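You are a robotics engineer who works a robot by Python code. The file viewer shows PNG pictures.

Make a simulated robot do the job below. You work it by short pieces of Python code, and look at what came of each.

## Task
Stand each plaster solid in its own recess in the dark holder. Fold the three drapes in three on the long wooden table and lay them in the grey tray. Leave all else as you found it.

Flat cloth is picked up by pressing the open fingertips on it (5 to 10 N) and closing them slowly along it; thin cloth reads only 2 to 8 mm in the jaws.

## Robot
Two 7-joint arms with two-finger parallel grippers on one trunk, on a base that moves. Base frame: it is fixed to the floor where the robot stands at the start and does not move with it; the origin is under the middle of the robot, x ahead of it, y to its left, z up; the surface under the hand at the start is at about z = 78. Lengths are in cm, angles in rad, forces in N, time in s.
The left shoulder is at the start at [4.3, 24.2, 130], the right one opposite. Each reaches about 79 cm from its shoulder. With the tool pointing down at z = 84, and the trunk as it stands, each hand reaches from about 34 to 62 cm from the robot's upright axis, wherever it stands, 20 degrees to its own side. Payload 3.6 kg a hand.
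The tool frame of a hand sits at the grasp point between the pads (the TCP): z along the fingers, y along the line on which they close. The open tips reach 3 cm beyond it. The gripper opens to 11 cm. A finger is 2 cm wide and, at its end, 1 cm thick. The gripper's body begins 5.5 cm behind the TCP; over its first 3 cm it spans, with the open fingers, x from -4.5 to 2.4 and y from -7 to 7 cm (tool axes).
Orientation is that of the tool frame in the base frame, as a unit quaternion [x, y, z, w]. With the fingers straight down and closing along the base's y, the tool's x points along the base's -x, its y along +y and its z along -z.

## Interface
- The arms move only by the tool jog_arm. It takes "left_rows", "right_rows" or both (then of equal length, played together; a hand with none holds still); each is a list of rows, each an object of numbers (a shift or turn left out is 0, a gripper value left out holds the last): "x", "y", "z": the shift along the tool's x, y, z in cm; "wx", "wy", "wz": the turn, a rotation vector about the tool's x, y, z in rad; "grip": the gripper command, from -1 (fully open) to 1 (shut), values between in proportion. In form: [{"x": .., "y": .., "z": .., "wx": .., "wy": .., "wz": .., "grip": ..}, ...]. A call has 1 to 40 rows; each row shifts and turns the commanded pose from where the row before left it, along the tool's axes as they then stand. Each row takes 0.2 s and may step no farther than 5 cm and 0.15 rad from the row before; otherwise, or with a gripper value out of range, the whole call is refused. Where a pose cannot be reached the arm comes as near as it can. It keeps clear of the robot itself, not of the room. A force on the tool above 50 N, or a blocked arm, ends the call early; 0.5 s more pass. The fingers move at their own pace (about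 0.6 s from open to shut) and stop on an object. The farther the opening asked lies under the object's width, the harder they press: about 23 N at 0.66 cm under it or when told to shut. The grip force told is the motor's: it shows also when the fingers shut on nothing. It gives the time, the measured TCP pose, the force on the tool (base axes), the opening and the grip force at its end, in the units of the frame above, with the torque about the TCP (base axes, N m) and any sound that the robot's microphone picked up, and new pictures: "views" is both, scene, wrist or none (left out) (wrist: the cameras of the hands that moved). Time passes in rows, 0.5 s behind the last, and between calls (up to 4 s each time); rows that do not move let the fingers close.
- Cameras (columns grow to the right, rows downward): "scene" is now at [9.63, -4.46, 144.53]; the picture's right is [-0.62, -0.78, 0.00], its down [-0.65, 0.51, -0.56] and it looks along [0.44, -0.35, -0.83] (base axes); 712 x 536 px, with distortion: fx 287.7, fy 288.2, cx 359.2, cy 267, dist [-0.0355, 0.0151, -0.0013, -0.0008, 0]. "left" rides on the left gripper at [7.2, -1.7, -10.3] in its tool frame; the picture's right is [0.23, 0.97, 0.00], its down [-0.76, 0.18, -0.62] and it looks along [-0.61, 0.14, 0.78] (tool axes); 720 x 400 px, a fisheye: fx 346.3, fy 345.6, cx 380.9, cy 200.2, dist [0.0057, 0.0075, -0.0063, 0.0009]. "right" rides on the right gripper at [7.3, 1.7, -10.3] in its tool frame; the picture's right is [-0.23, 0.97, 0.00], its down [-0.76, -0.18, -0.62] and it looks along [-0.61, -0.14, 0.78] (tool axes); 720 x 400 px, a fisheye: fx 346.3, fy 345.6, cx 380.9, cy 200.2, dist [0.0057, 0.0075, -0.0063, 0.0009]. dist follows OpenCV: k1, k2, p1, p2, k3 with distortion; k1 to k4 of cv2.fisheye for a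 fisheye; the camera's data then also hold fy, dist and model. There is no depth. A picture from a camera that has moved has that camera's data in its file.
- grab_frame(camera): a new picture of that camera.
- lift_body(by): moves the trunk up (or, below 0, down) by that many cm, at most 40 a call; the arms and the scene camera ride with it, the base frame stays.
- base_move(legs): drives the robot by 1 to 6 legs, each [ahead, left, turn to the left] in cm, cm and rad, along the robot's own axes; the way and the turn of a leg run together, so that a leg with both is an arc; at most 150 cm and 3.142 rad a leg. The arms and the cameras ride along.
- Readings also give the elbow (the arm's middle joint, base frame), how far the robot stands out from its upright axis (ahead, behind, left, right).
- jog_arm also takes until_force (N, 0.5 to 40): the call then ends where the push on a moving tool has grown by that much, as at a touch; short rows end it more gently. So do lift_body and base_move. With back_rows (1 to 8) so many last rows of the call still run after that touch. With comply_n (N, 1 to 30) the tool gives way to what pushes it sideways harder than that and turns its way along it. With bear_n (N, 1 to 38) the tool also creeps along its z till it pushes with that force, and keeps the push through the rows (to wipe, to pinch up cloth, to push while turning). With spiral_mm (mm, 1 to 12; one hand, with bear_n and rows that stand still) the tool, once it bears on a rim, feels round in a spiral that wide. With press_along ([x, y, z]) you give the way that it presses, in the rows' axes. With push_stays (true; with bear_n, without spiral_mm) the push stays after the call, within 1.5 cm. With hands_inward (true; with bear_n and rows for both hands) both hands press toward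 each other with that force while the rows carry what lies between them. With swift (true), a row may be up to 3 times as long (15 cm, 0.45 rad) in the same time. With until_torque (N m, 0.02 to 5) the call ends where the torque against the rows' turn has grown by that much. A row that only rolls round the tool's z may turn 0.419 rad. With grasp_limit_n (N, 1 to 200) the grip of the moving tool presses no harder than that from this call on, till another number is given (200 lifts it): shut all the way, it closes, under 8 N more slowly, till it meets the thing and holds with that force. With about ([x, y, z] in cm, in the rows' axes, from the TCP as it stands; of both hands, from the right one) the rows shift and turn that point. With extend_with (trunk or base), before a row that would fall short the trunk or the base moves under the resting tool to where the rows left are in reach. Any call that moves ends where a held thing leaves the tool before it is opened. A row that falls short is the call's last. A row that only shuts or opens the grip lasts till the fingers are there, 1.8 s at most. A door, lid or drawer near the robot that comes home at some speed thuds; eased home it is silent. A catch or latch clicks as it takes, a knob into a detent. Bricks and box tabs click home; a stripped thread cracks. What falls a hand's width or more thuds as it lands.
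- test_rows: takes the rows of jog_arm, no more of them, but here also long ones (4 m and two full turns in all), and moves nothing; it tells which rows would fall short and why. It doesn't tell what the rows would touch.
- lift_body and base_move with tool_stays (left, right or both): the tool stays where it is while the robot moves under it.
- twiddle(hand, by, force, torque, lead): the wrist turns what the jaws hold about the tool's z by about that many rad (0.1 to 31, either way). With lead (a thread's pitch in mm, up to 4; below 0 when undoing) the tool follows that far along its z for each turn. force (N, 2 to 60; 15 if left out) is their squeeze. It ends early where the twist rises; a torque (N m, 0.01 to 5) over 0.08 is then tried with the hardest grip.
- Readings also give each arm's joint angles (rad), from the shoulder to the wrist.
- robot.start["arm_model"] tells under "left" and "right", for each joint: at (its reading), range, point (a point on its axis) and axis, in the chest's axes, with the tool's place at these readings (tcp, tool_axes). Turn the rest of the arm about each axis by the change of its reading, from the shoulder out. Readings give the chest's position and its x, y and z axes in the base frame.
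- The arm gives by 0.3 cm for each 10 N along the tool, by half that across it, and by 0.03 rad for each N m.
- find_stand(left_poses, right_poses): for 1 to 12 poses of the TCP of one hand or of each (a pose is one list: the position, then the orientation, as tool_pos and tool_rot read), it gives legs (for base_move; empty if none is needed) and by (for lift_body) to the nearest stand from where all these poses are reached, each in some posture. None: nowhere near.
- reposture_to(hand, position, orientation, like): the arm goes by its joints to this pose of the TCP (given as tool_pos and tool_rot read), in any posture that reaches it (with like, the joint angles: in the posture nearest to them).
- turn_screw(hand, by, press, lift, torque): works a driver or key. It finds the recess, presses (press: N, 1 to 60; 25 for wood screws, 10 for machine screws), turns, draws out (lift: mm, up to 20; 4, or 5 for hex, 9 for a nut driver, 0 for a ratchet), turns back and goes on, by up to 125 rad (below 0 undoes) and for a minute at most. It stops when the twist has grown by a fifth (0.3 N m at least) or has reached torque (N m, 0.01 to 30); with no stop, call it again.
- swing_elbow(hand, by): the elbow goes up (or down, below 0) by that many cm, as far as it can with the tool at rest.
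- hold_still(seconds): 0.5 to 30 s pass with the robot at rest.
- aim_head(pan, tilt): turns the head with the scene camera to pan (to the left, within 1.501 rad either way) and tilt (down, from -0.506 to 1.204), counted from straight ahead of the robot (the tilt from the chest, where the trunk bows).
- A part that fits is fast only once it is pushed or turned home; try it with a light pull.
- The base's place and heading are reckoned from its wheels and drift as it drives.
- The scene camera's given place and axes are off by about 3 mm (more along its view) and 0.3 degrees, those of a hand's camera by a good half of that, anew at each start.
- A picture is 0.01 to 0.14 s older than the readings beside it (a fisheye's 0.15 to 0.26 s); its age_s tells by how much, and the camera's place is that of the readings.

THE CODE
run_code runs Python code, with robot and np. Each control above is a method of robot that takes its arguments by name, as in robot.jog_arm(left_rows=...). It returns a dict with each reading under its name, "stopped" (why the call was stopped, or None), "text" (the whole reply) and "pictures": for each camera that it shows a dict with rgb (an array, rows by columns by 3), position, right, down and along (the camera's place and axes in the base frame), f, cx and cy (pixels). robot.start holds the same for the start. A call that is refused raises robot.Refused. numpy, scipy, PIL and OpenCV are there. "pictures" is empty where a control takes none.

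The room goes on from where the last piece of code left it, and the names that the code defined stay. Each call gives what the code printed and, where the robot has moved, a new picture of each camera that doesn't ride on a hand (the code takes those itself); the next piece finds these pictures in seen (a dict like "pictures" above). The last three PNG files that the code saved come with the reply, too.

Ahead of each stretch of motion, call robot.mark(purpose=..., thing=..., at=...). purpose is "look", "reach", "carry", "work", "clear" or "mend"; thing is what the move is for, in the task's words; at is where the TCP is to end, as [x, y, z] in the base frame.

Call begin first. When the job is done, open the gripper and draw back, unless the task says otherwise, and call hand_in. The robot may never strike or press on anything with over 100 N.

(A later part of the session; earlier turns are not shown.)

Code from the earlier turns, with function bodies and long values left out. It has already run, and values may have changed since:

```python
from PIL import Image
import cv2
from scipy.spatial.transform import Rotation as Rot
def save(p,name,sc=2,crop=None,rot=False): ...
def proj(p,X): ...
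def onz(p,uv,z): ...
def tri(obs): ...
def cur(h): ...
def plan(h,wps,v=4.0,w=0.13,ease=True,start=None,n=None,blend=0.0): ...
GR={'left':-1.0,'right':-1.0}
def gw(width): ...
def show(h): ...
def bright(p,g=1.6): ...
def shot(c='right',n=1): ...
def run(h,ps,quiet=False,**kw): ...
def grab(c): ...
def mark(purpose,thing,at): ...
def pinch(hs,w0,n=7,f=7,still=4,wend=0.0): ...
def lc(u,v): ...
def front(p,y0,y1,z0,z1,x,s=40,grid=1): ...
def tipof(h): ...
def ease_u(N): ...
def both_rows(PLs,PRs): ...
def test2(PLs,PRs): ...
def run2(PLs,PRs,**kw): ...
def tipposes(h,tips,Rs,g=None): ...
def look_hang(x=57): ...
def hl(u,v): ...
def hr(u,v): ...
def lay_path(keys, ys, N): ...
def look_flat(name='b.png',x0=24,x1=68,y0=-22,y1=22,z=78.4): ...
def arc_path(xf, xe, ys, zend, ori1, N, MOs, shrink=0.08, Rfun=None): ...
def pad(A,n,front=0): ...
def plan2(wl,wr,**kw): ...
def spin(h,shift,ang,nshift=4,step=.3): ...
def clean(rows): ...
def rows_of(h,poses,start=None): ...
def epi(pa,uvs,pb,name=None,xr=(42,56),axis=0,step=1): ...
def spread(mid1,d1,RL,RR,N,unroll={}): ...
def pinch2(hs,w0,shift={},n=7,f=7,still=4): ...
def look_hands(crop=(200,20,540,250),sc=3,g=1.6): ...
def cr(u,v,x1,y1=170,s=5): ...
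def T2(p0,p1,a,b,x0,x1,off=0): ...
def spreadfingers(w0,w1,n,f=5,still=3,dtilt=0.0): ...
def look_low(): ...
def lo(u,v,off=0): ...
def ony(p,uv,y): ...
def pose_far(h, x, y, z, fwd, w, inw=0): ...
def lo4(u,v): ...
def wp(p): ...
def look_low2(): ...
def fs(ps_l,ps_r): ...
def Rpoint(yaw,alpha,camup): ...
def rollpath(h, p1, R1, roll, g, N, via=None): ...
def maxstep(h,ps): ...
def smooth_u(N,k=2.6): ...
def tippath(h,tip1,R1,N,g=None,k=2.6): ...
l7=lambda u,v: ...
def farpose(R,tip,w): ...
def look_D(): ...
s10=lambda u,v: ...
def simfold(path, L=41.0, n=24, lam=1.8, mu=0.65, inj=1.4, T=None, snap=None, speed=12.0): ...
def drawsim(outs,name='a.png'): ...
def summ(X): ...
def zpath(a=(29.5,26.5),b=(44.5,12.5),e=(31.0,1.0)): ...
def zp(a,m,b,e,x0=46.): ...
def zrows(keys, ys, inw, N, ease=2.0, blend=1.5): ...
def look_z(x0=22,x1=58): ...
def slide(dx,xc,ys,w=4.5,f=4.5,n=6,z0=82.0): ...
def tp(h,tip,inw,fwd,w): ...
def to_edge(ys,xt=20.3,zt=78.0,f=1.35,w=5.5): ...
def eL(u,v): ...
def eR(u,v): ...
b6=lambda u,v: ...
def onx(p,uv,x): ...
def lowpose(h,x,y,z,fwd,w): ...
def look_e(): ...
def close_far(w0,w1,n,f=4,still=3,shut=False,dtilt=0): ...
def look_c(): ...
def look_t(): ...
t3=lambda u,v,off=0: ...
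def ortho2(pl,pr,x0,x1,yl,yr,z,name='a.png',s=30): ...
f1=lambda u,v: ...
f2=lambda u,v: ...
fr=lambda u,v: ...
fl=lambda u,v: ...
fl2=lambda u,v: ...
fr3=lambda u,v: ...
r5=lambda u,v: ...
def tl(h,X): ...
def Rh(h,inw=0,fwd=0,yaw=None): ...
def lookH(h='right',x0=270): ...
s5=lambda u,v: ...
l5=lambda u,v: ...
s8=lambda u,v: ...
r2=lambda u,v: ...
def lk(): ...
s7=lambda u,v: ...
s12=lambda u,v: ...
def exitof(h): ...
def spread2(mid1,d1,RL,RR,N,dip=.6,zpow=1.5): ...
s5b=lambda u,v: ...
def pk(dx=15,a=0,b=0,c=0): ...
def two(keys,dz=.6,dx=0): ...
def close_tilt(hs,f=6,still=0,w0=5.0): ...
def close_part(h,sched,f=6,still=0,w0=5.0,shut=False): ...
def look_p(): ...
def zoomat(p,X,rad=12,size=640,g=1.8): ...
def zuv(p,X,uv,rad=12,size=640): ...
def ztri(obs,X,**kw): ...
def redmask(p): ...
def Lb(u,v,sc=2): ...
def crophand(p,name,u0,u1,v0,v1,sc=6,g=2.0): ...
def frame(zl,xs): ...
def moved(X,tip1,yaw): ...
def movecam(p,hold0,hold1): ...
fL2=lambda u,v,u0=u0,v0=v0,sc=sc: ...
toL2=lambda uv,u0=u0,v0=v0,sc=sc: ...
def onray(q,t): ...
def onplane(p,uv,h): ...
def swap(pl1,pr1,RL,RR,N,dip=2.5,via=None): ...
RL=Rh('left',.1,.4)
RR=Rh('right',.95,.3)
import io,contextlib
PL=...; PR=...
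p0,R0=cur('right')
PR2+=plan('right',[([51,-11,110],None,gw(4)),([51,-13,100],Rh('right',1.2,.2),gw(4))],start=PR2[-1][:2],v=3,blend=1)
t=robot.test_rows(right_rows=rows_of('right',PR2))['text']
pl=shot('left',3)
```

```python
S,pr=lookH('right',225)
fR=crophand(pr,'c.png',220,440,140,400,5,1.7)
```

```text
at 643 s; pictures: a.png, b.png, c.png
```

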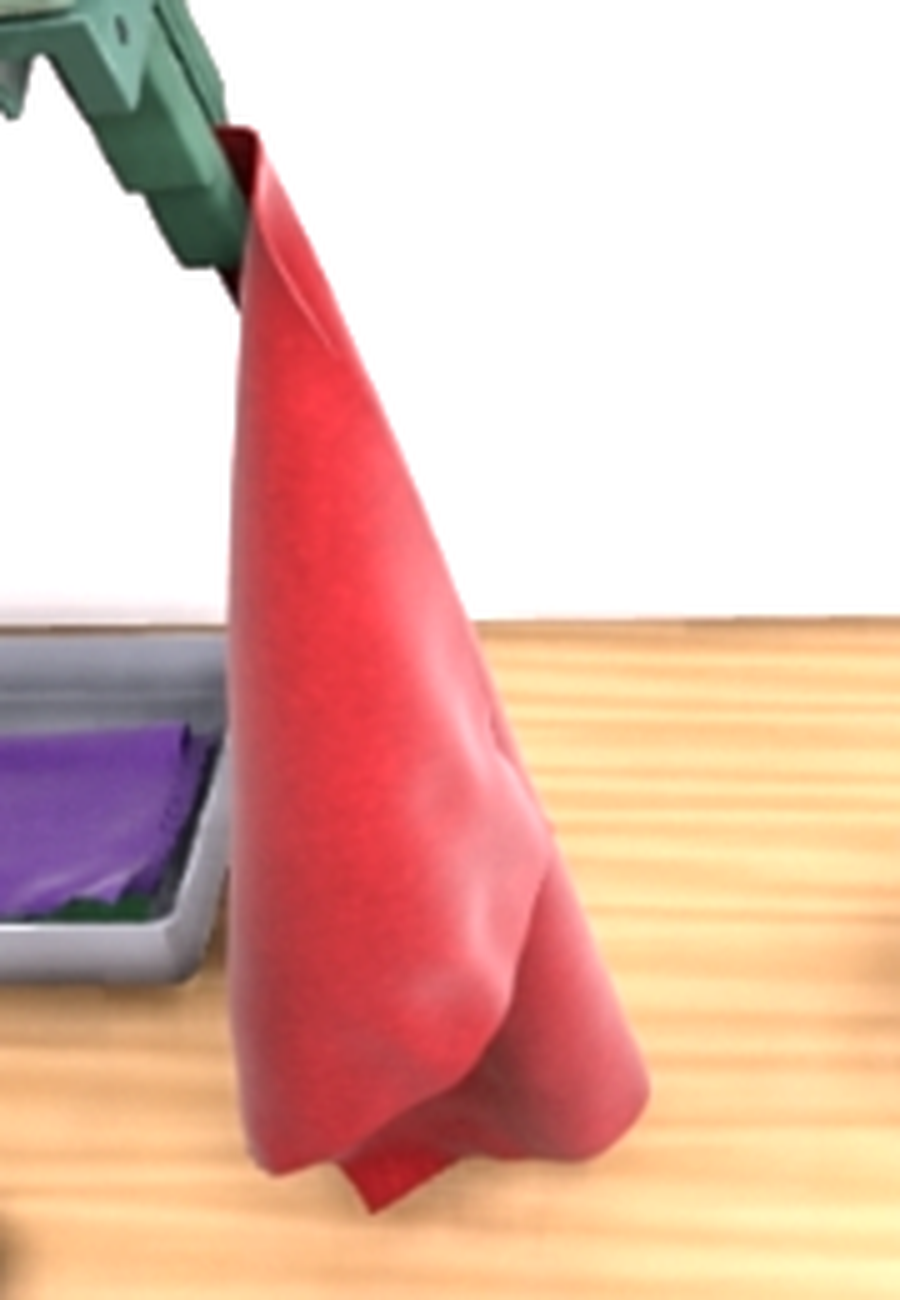

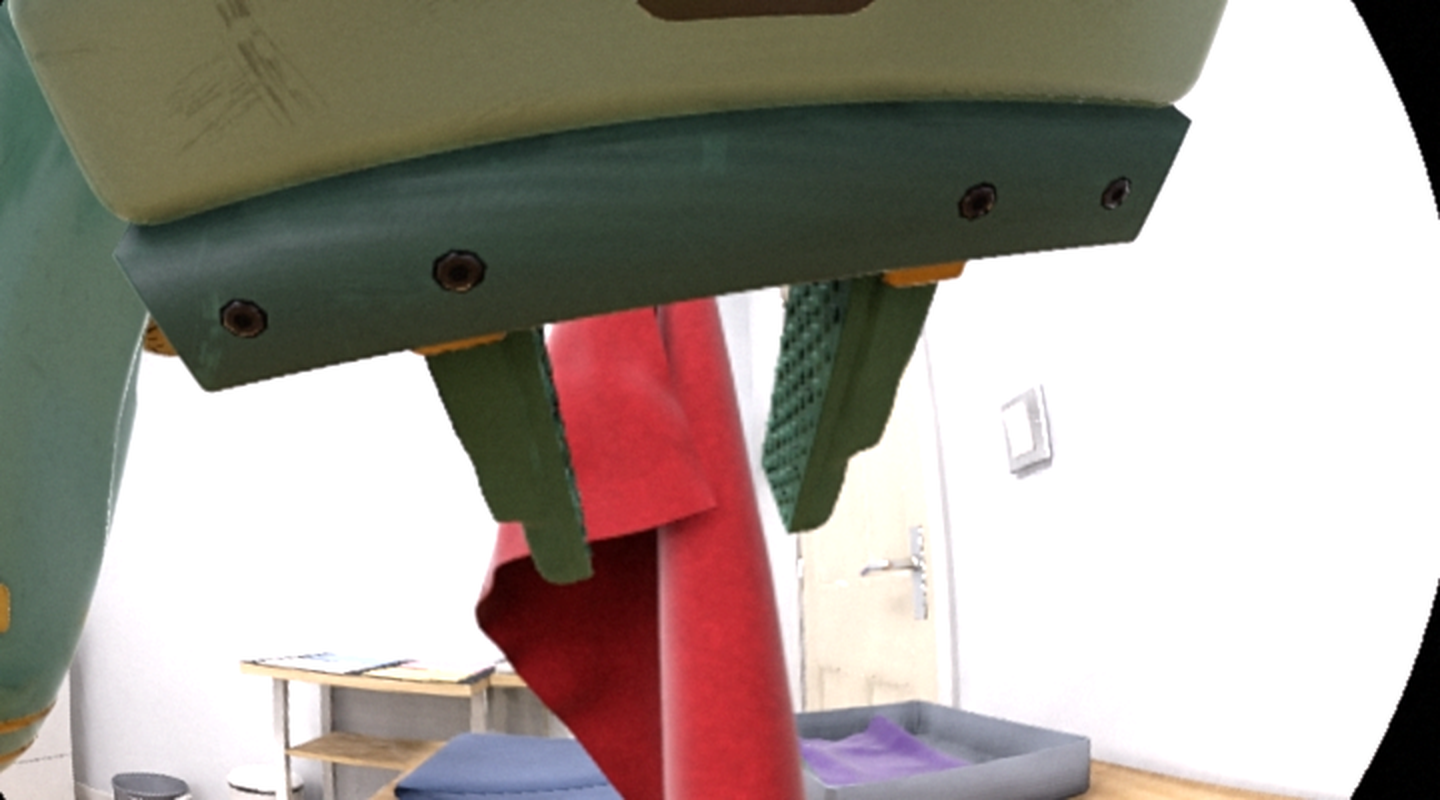

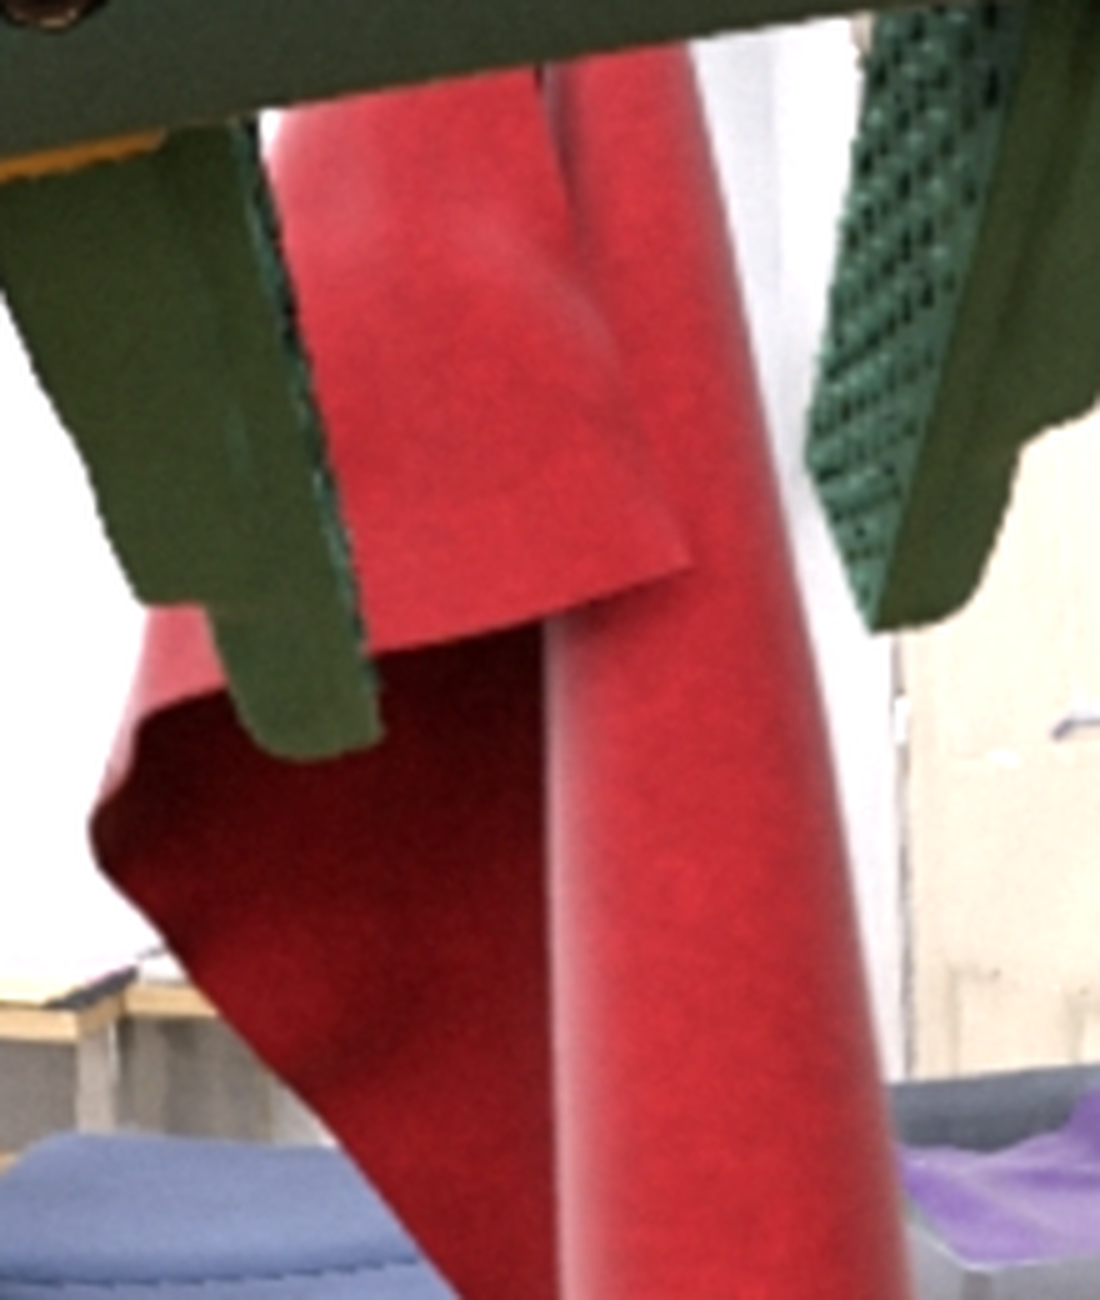

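```python
fS=lambda u,v,x0=225,y0=100,sc=5:(x0+(u+.5)/sc-.5,y0+(v+.5)/sc-.5)
A,e=tri([(S,fS(552,845)),(pr,fR(690,565))]);print('A',A.round(2),e,np.linalg.norm(A-exitof('left')))
x0,y0,sc2=262,215,10
im=np.array(Image.fromarray(bright(S,1.7)['rgb']).crop((x0,y0,x0+100,y0+135)).resize((100*sc2,135*sc2),Image.LANCZOS))
for q,col in(((690,565),(0,255,255)),((550,615),(255,255,0)),((375,655),(0,255,0)),((150,715),(0,128,255)),((620,370),(255,0,255)),((545,100),(255,255,255)),((790,565),(0,0,0))):
    for y in np.arange(0,14,1.):
        X=ony(pr,fR(*q),y);u=(proj(S,X)[0]+.5-[x0,y0])*sc2;cv2.circle(im,(int(u[0]),int(u[1])),3,col,-1)
        if y%2==0: cv2.putText(im,'%g'%y,(int(u[0])-5,int(u[1])-6),0,.45,col,1)
    print(q,ony(pr,fR(*q),4).round(1),ony(pr,fR(*q),8).round(1))
Image.fromarray(im).save('a.png')
print('tail',onz(S,fS(372,1213),78.4).round(1),S['position'])
pl=shot('left',5);crophand(pl,'c.png',260,580,180,400,4,2.2)
```

```text
A [ 53.62   3.43 100.81] [array([ 0.6, -2.8]), array([ 4.4, -4.3])] 24.62708758387361
(690, 565) [ 54.1   4.  101.3] [ 54.7   8.  101.9]
(550, 615) [ 51.7   4.  100.4] [ 51.9   8.  100.9]
(375, 655) [48.7  4.  99.7] [ 48.5   8.  100.1]
(150, 715) [44.9  4.  98.6] [44.2  8.  98.8]
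(620, 370) [ 52.9   4.  104.8] [ 53.4   8.  105.8]
(545, 100) [ 51.6   4.  109.9] [ 51.9   8.  111.7]
(790, 565) [ 55.8   4.  101.2] [ 56.7   8.  101.8]
tail [[51.  13.1 78.4]] [ 17.327  -0.548 137.85 ]
at 643 s; pictures: a.png, c.png
```

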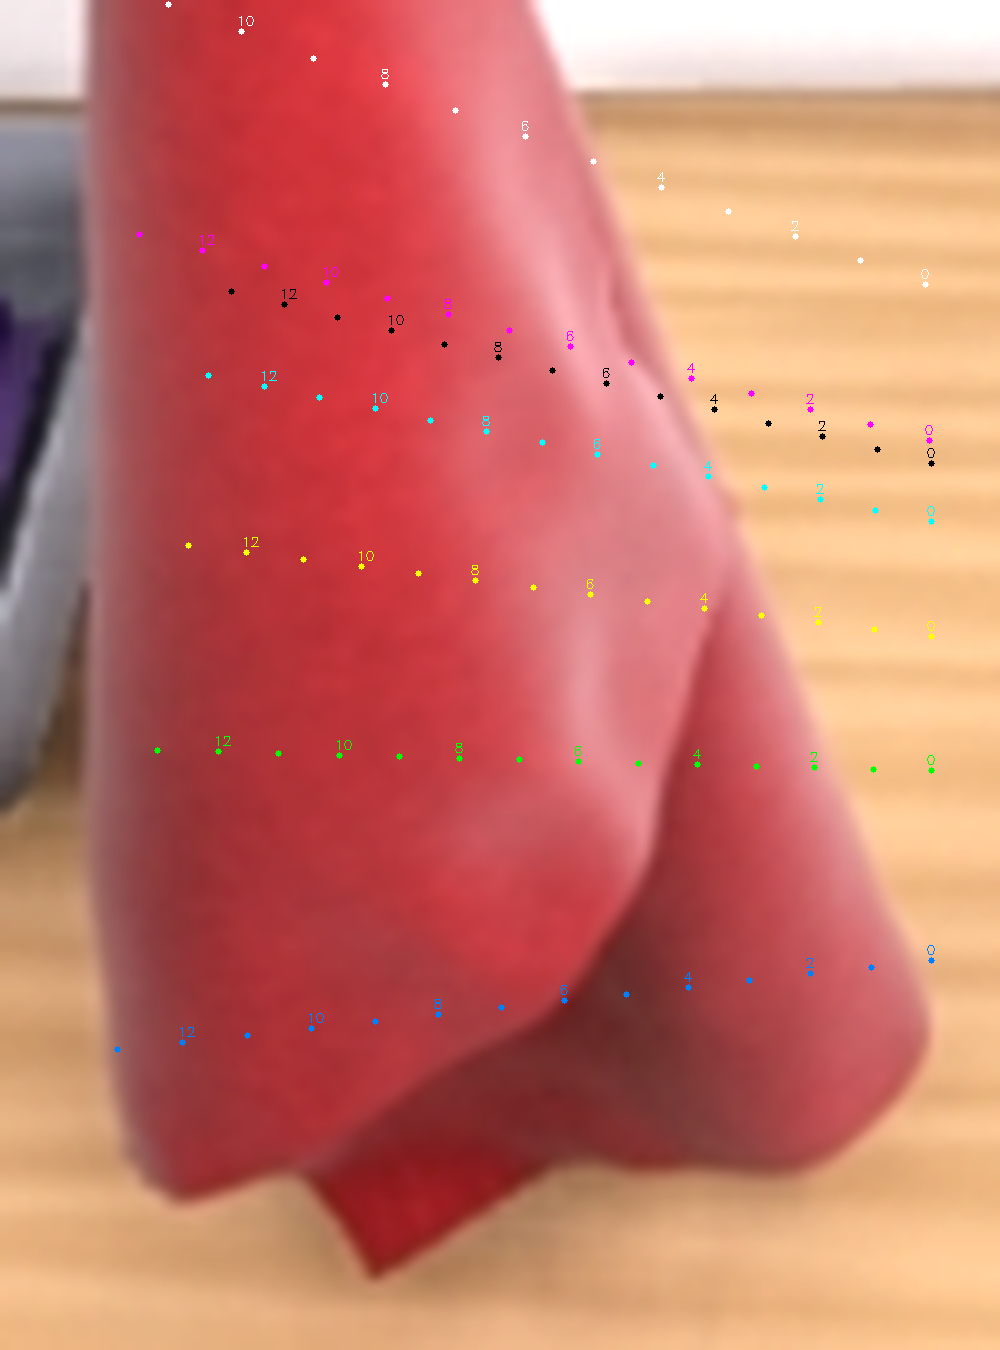

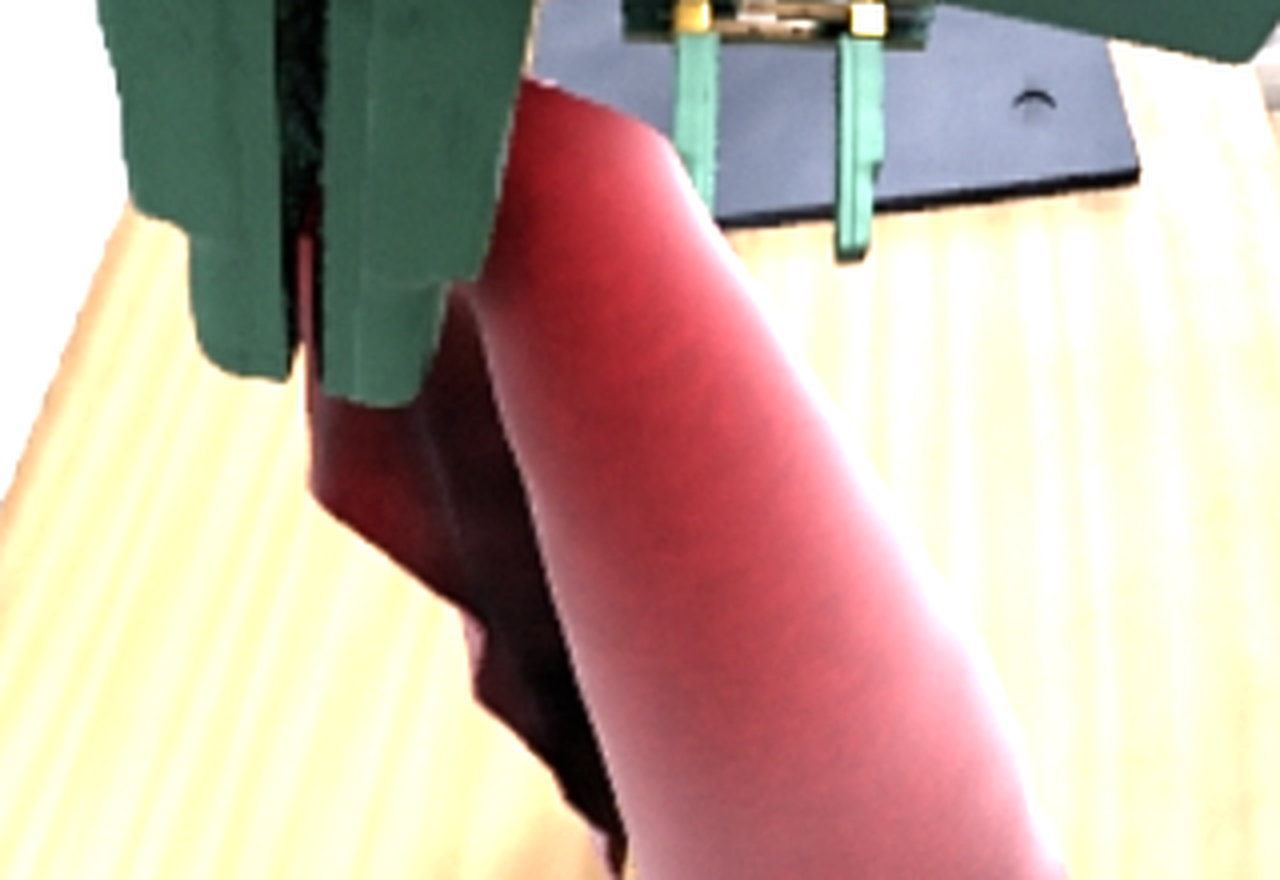

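```python
RL=Rot.from_euler('z',-.25)*Rh('left',-.2,.3);RR=Rot.from_euler('z',.25)*Rh('right',1.2,0)
tipL=np.array([46.5,-9,111.8])
N=16
PL=rollpath('left',tipL-RL.apply([0,0,3]),RL,0,1.0,N,via=[50,5,115])
PR=rollpath('right',[49.5,-21,90.5],RR,0,gw(4),N)
print(maxstep('left',PL),maxstep('right',PR))
if test2(PL,PR):
    mark('work','red drape',PL[-1][0])
    run2(PL,PR)
```

```text
(np.float64(0.023149975384664782), np.float64(1.9382152898053626)) (np.float64(0.022000197971013023), np.float64(0.8542239259149995))
16 rows: every row is in reach
t 646.7 stop None left pos [45.41, -9.39, 114.58] rot [0.7685, 0.6141, 0.1701, 0.0581] F [-0.27, -0.24, -0.9] T [0.05, -0.06, 0.01] w 0.23 gf 3.9 q [1.906, -0.113, -1.454, 1.527, 2.279, -2.292, 0.651] elb [38.91, 17.04, 128.89] chest [7.07, -0.49, 122.21]
t 646.7 stop None right pos [49.58, -20.97, 90.57] rot [0.652, -0.5046, -0.4474, -0.3466] F [0.87, -0.49, -0.3] T [0.07, 0.04, 0.09] w 4.06 gf 0.0 q [0.819, 0.712, -0.848, 1.18, 2.744, -1.792, -1.168] elb [26.27, -43.51, 104.11] chest [7.07, -0.49, 122.21]
  >> left joints allow a turn about the tool's z of: [4.014, -3.142]
  >> right joints allow a turn about the tool's z of: [4.189, -2.618]
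at 647 s; pictures: scene
```

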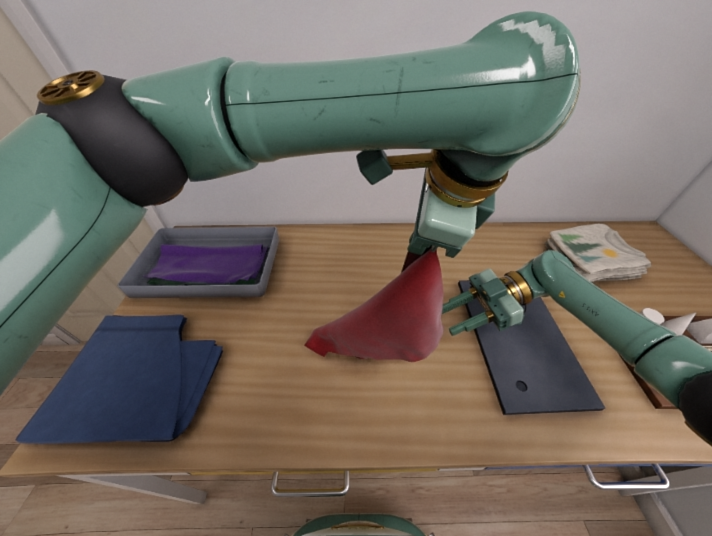

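```python
S,pr=lookH('right',310)
fR=crophand(pr,'c.png',220,440,140,400,5,1.7)
save(bright(S,1.8),'a.png',5,crop=(290,160,500,400))
```

```text
at 648 s; pictures: b.png, c.png, a.png
```

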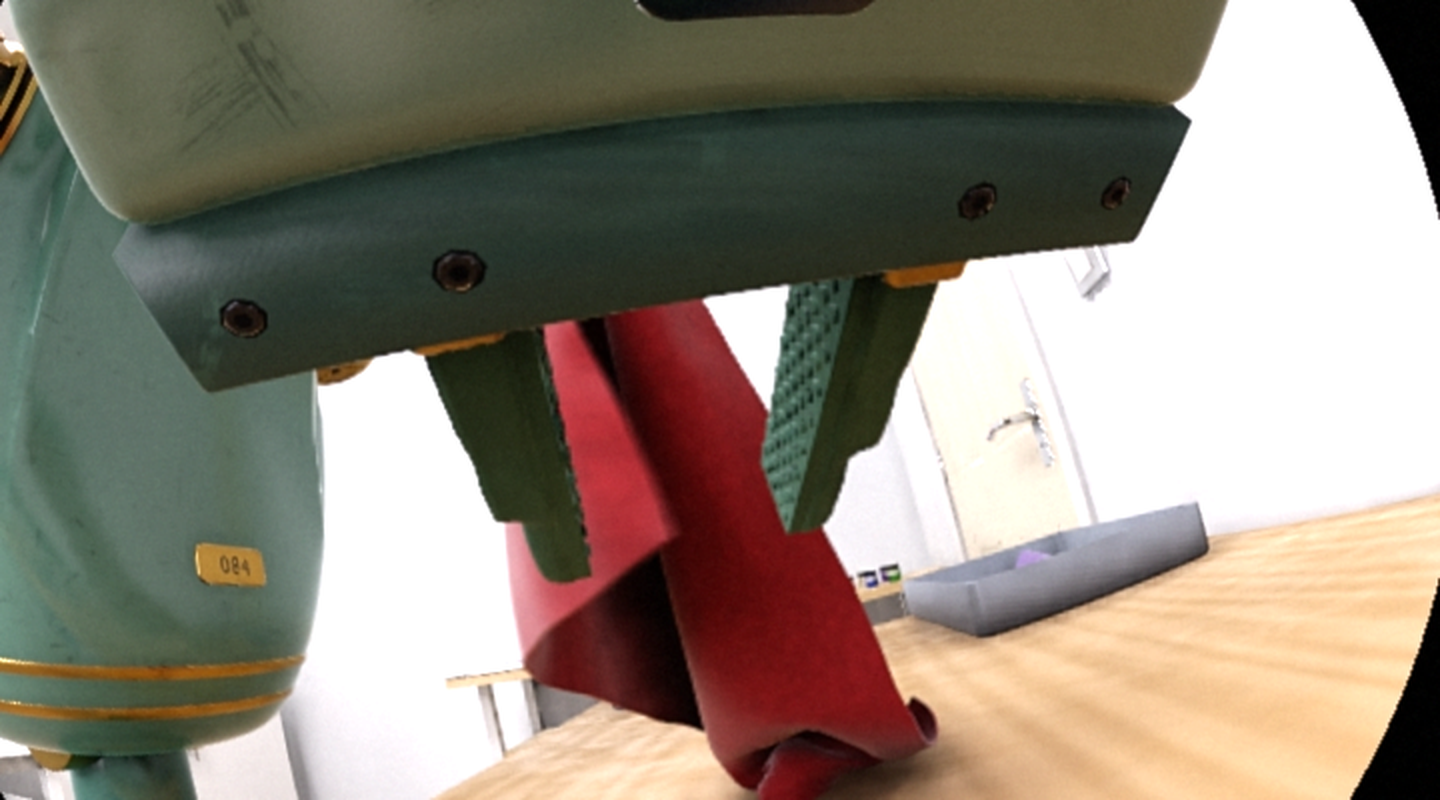

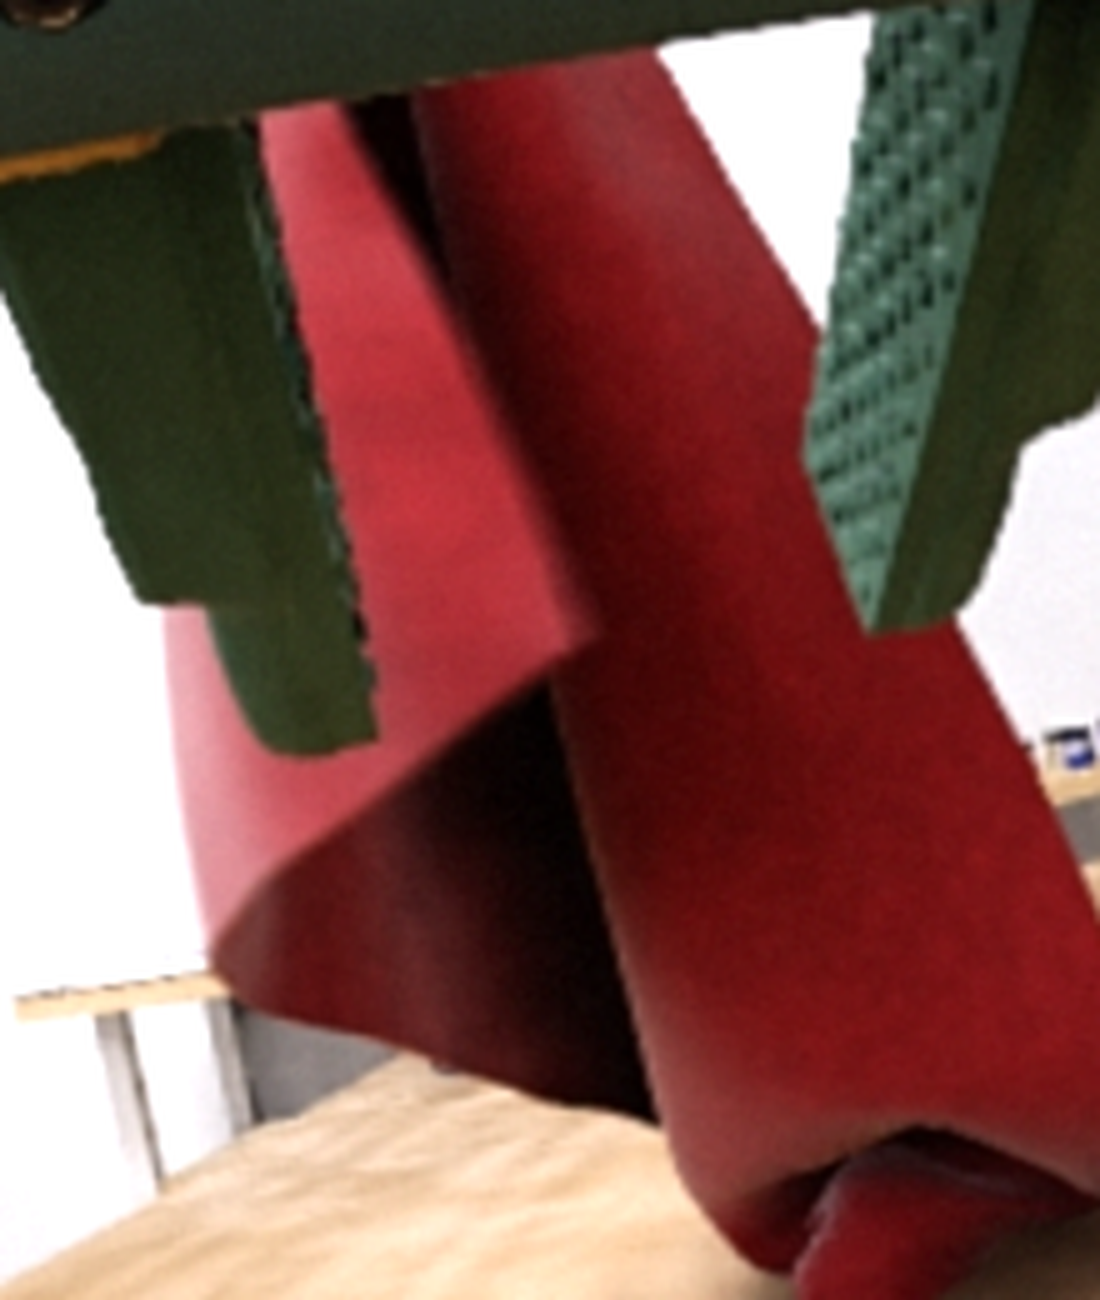

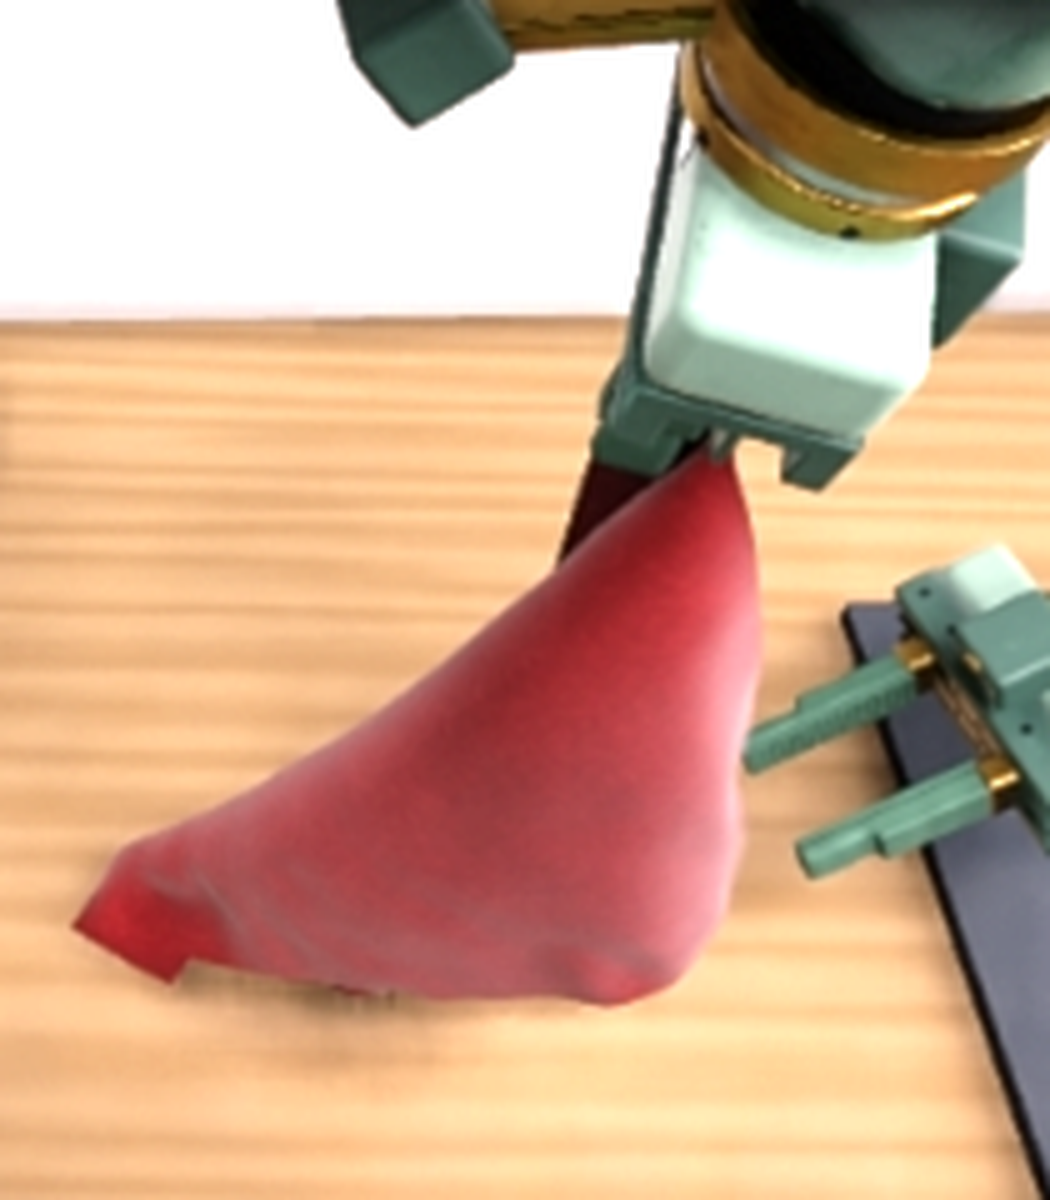

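```python
S=shot('scene',6);pr=shot('right',6)
fR=crophand(pr,'c.png',220,440,140,400,5,2.0)
x0,y0,sc2=385,255,10
im=np.array(Image.fromarray(bright(S,1.7)['rgb']).crop((x0,y0,x0+90,y0+115)).resize((90*sc2,115*sc2),Image.LANCZOS))
for q,col in(((590,635),(0,255,255)),((400,775),(255,255,0)),((215,950),(0,255,0)),((470,345),(255,0,255)),((340,105),(255,255,255))):
    for y in np.arange(-18,-6,1.):
        X=ony(pr,fR(*q),y);u=(proj(S,X)[0]+.5-[x0,y0])*sc2;cv2.circle(im,(int(u[0]),int(u[1])),3,col,-1)
        if y%2==0: cv2.putText(im,'%g'%y,(int(u[0])-5,int(u[1])-6),0,.45,col,1)
    print(q,ony(pr,fR(*q),-16).round(1),ony(pr,fR(*q),-12).round(1))
Image.fromarray(im).save('a.png');print(exitof('left'))
pl=shot('left',5);crophand(pl,'b.png',200,600,130,400,3,2.2)
```

```text
(590, 635) [ 48.3 -16.   89.3] [ 47.7 -12.   89.6]
(400, 775) [ 46.1 -16.   88.3] [ 44.9 -12.   88.4]
(215, 950) [ 43.7 -16.   86.8] [ 42.  -12.   86.6]
(470, 345) [ 47.7 -16.   92.5] [ 46.9 -12.   93.7]
(340, 105) [ 46.8 -16.   95.6] [ 45.8 -12.   97.5]
[ 45.976  -9.187 112.99 ]
at 649 s; pictures: c.png, a.png, b.png
```

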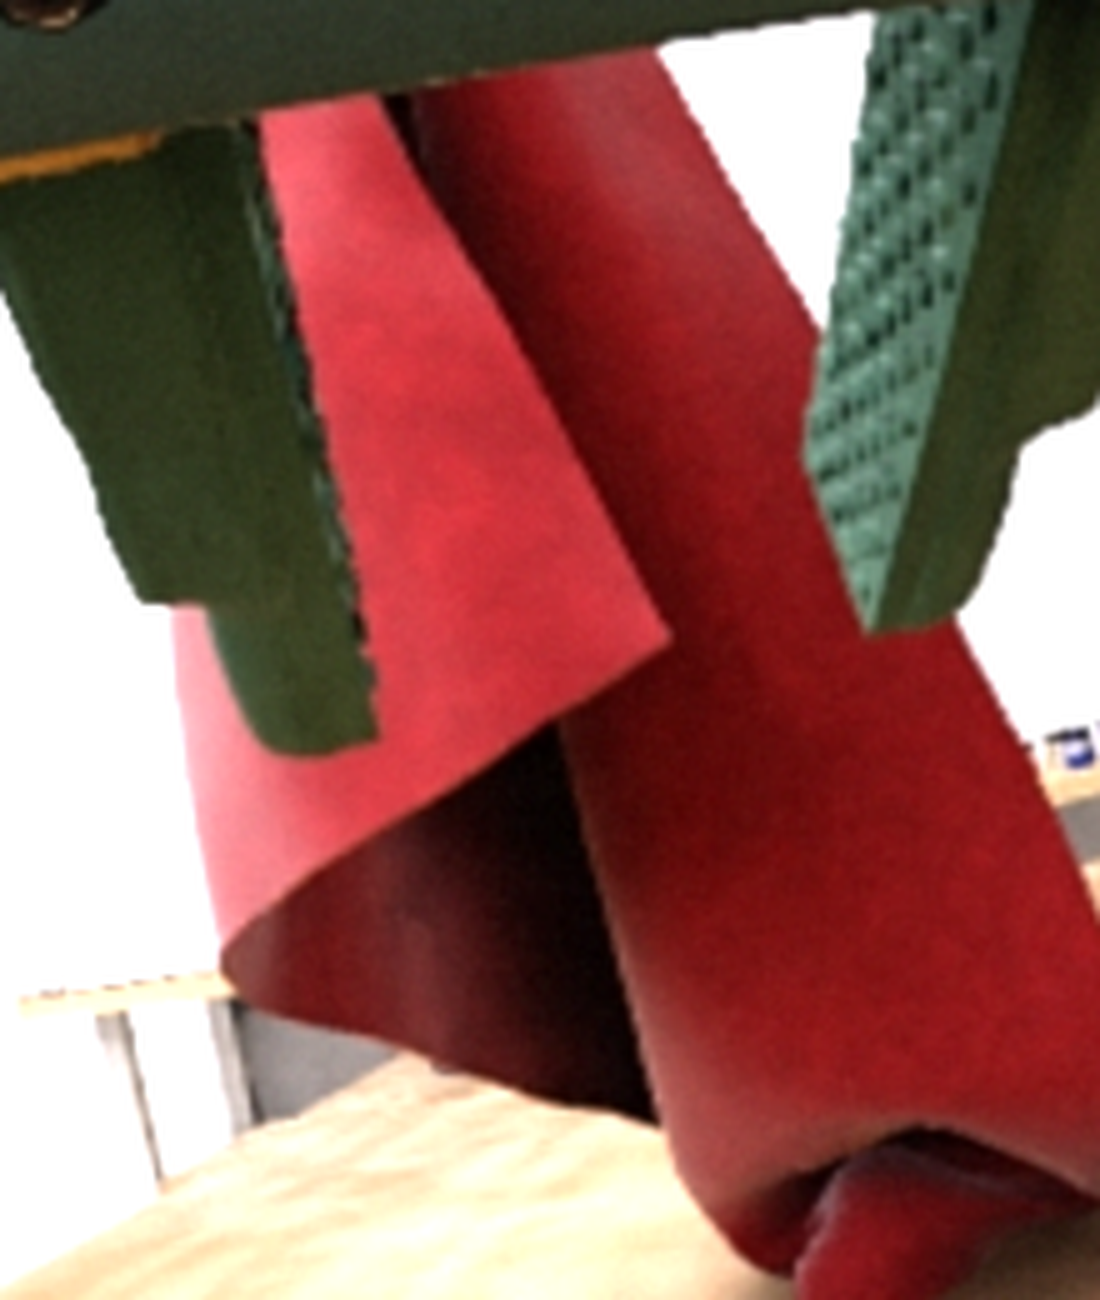

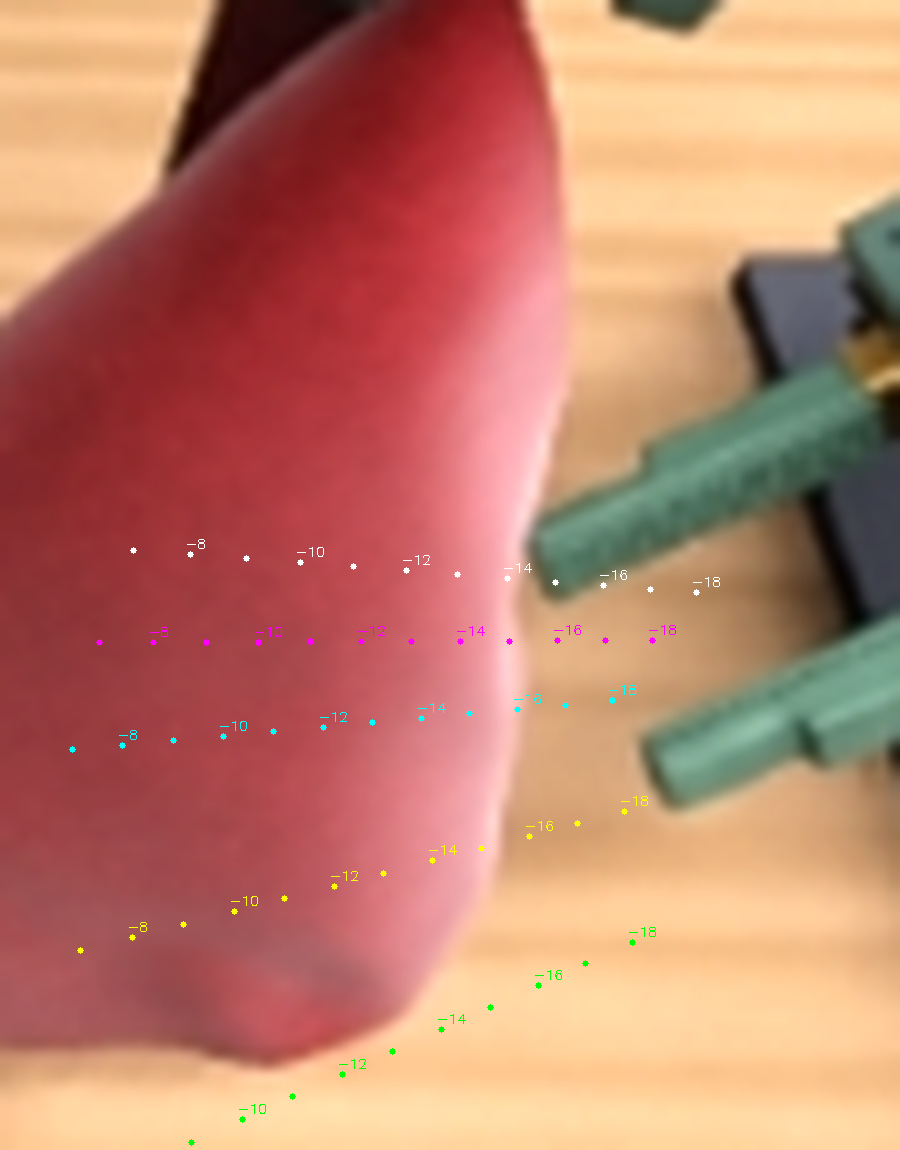

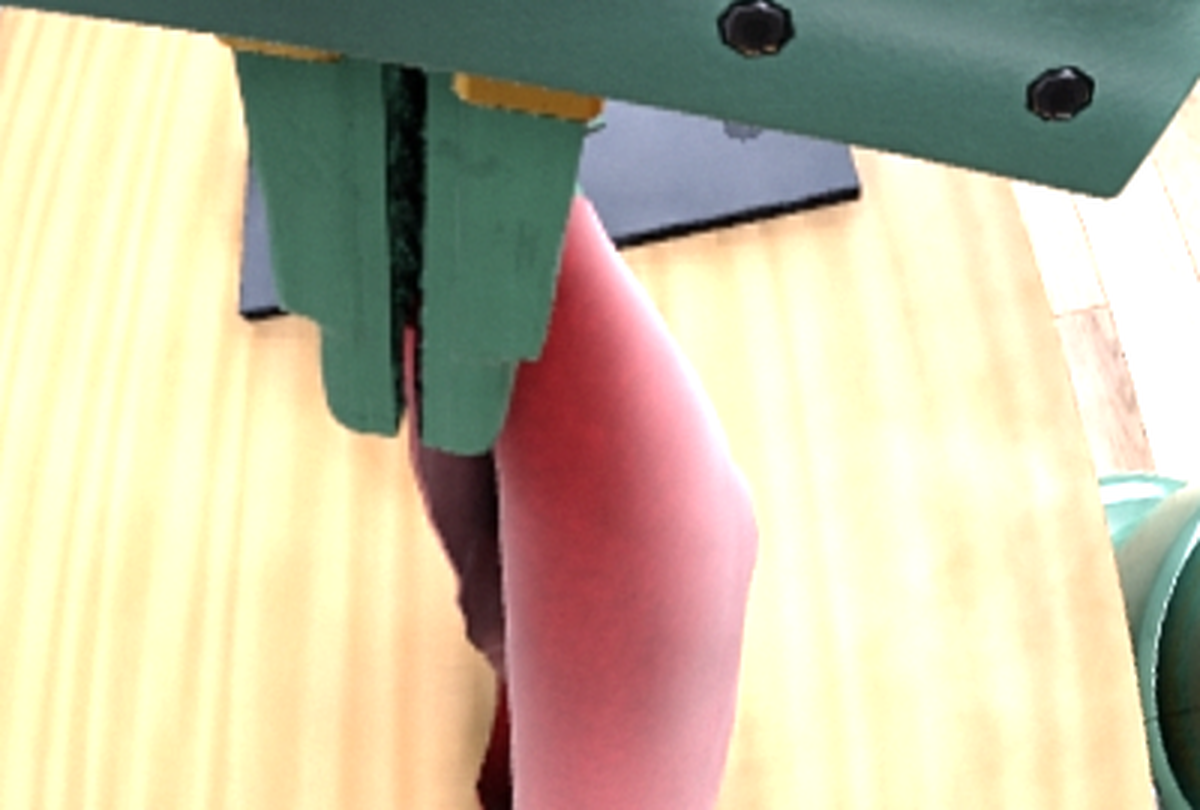

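```python
for tilt in(1.25,1.05):
  for yaw in(.55,.7,.85,1.0):
    R=Rot.from_euler('z',yaw)*Rh('right',tilt,0);A=np.array([48.8,-16,89.3]);p1=A-R.apply([.9,0,.7])
    ps=plan('right',[(p1-R.apply([0,0,4]),R,None),(p1,R,None)],v=2.5)
    t=robot.test_rows(right_rows=rows_of('right',ps))['text'];print(tilt,yaw,len(ps),t[:220].replace('\n',' '))
S=shot('scene',6);pr=shot('right',6)
fR=crophand(pr,'c.png',220,440,140,400,5,2.0)
```

```text
1.25 0.55 6 every row is in reach
1.25 0.7 7 right hand would fall short: row 4 (row 4: joint 5 at its end (1 is at the shoulder); short by 0.7 cm and 0.122 rad; another posture of the arm reaches the last pose; with extend_with the robot looks for a place from whi
1.25 0.85 8 right hand would fall short: row 4, 5 (row 4: joint 5 at its end (1 is at the shoulder); short by 0.7 cm and 0.122 rad; another posture of the arm reaches the last pose; with extend_with the robot looks for a place from 
1.25 1.0 9 right hand would fall short: row 4, 5, 6, 7 (row 4: joint 5 at its end (1 is at the shoulder); short by 0.7 cm and 0.122 rad; the last pose is in reach with the trunk moved by -10.0 cm; with extend_with the robot looks f
1.05 0.55 6 every row is in reach
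1.05 0.7 7 every row is in reach
1.05 0.85 8 right hand would fall short: row 5 (row 5: joint 5 at its end (1 is at the shoulder); short by 0.5 cm and 0.07 rad; another posture of the arm reaches the last pose; with extend_with the robot looks for a place from whic
1.05 1.0 9 right hand would fall short: row 5, 6 (row 5: joint 5 at its end (1 is at the shoulder); short by 0.7 cm and 0.122 rad; another posture of the arm reaches the last pose; with extend_with the robot looks for a place from
at 649 s; pictures: scene, c.png
```

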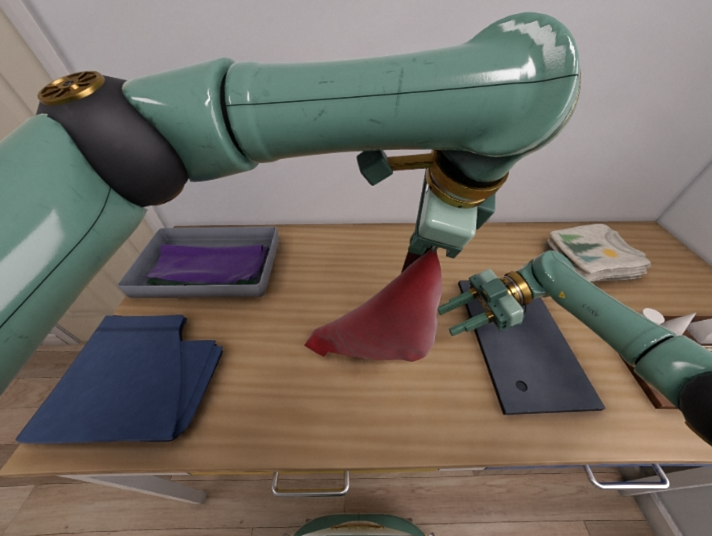

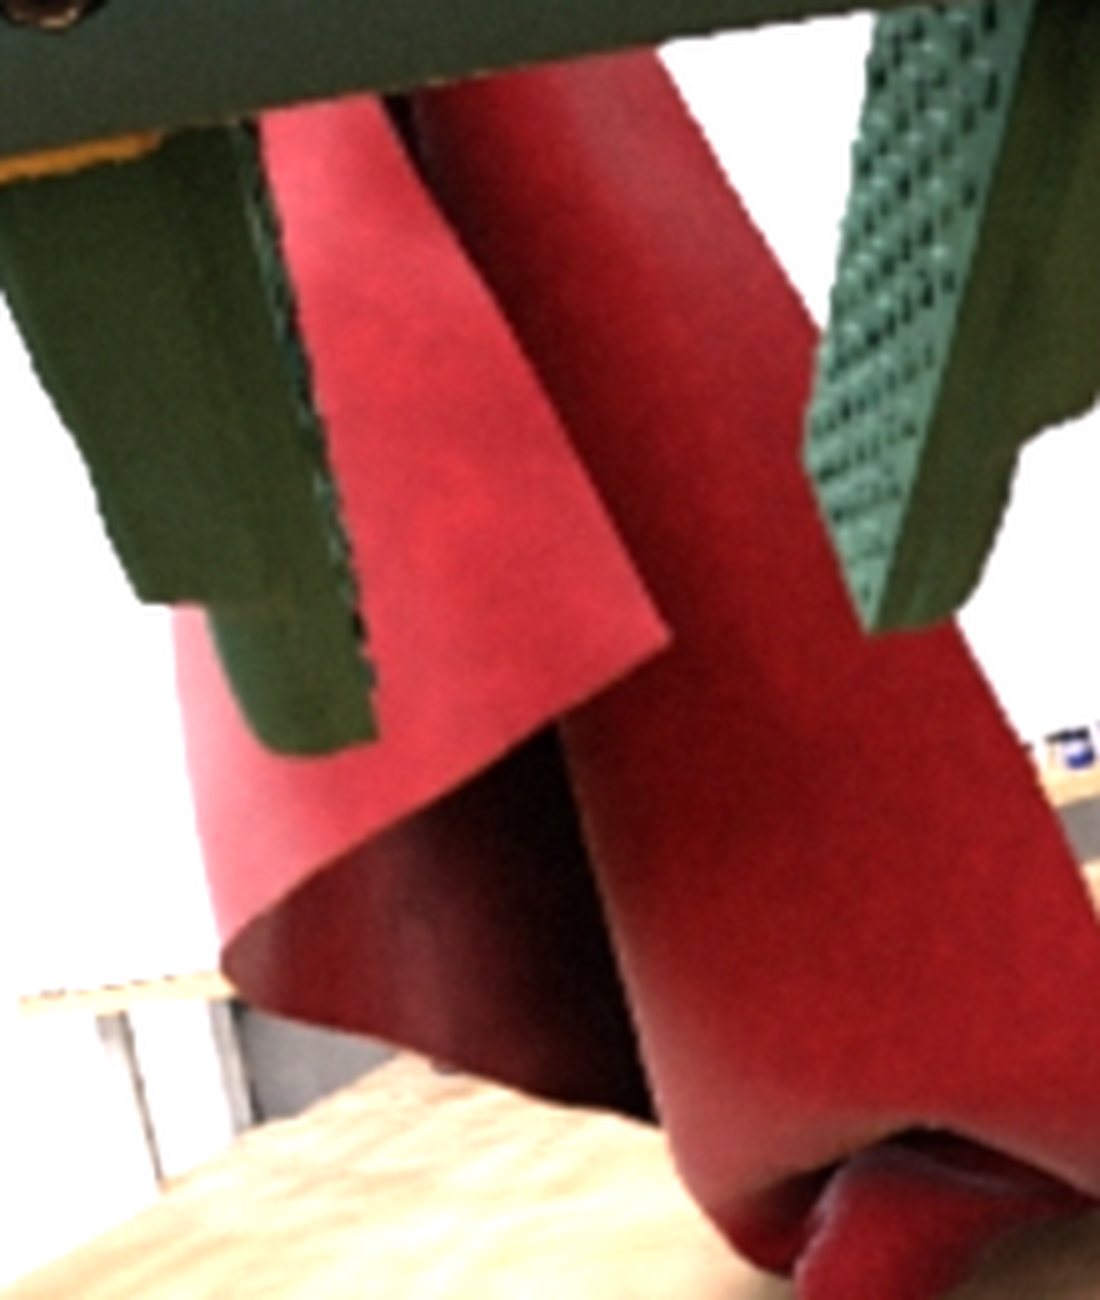

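```python
RL=Rot.from_euler('z',-.65)*Rh('left',-.25,.25);RR=Rot.from_euler('z',.6)*Rh('right',1.15,0)
tipL=np.array([41.5,-9,111.8])
N=9
PL=rollpath('left',tipL-RL.apply([0,0,3]),RL,0,1.0,N)
PR=rollpath('right',[48,-22.5,91],RR,0,gw(4.5),N)
print(maxstep('left',PL),maxstep('right',PR))
if test2(PL,PR):
    mark('reach','red drape',PR[-1][0])
    run2(PL,PR)
```

```text
(np.float64(0.05163258773227103), np.float64(0.6539562674532172)) (np.float64(0.04646202865506251), np.float64(0.2968247086741466))
9 rows: every row is in reach
t 651.9 stop None left pos [40.48, -9.13, 114.66] rot [0.8745, 0.4538, 0.1628, 0.0535] F [-0.15, -0.42, -0.6] T [0.07, -0.02, 0.03] w 0.23 gf 4.1 q [1.878, -0.084, -1.393, 1.733, 2.32, -2.325, 0.464] elb [39.31, 17.99, 128.3] chest [7.05, -0.47, 122.21]
t 651.9 stop None right pos [47.96, -22.52, 90.94] rot [0.7413, -0.3948, -0.4805, -0.2524] F [1.47, -0.41, -0.1] T [0.04, 0.08, 0.13] w 4.34 gf 0.0 q [0.846, 0.522, -0.604, 1.004, 2.862, -2.553, -0.801] elb [29.09, -38.89, 102.8] chest [7.05, -0.47, 122.21]
  >> left joints allow a turn about the tool's z of: [3.84, -3.491]
  >> right joints allow a turn about the tool's z of: [3.84, -2.094]
at 652 s; pictures: scene
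```

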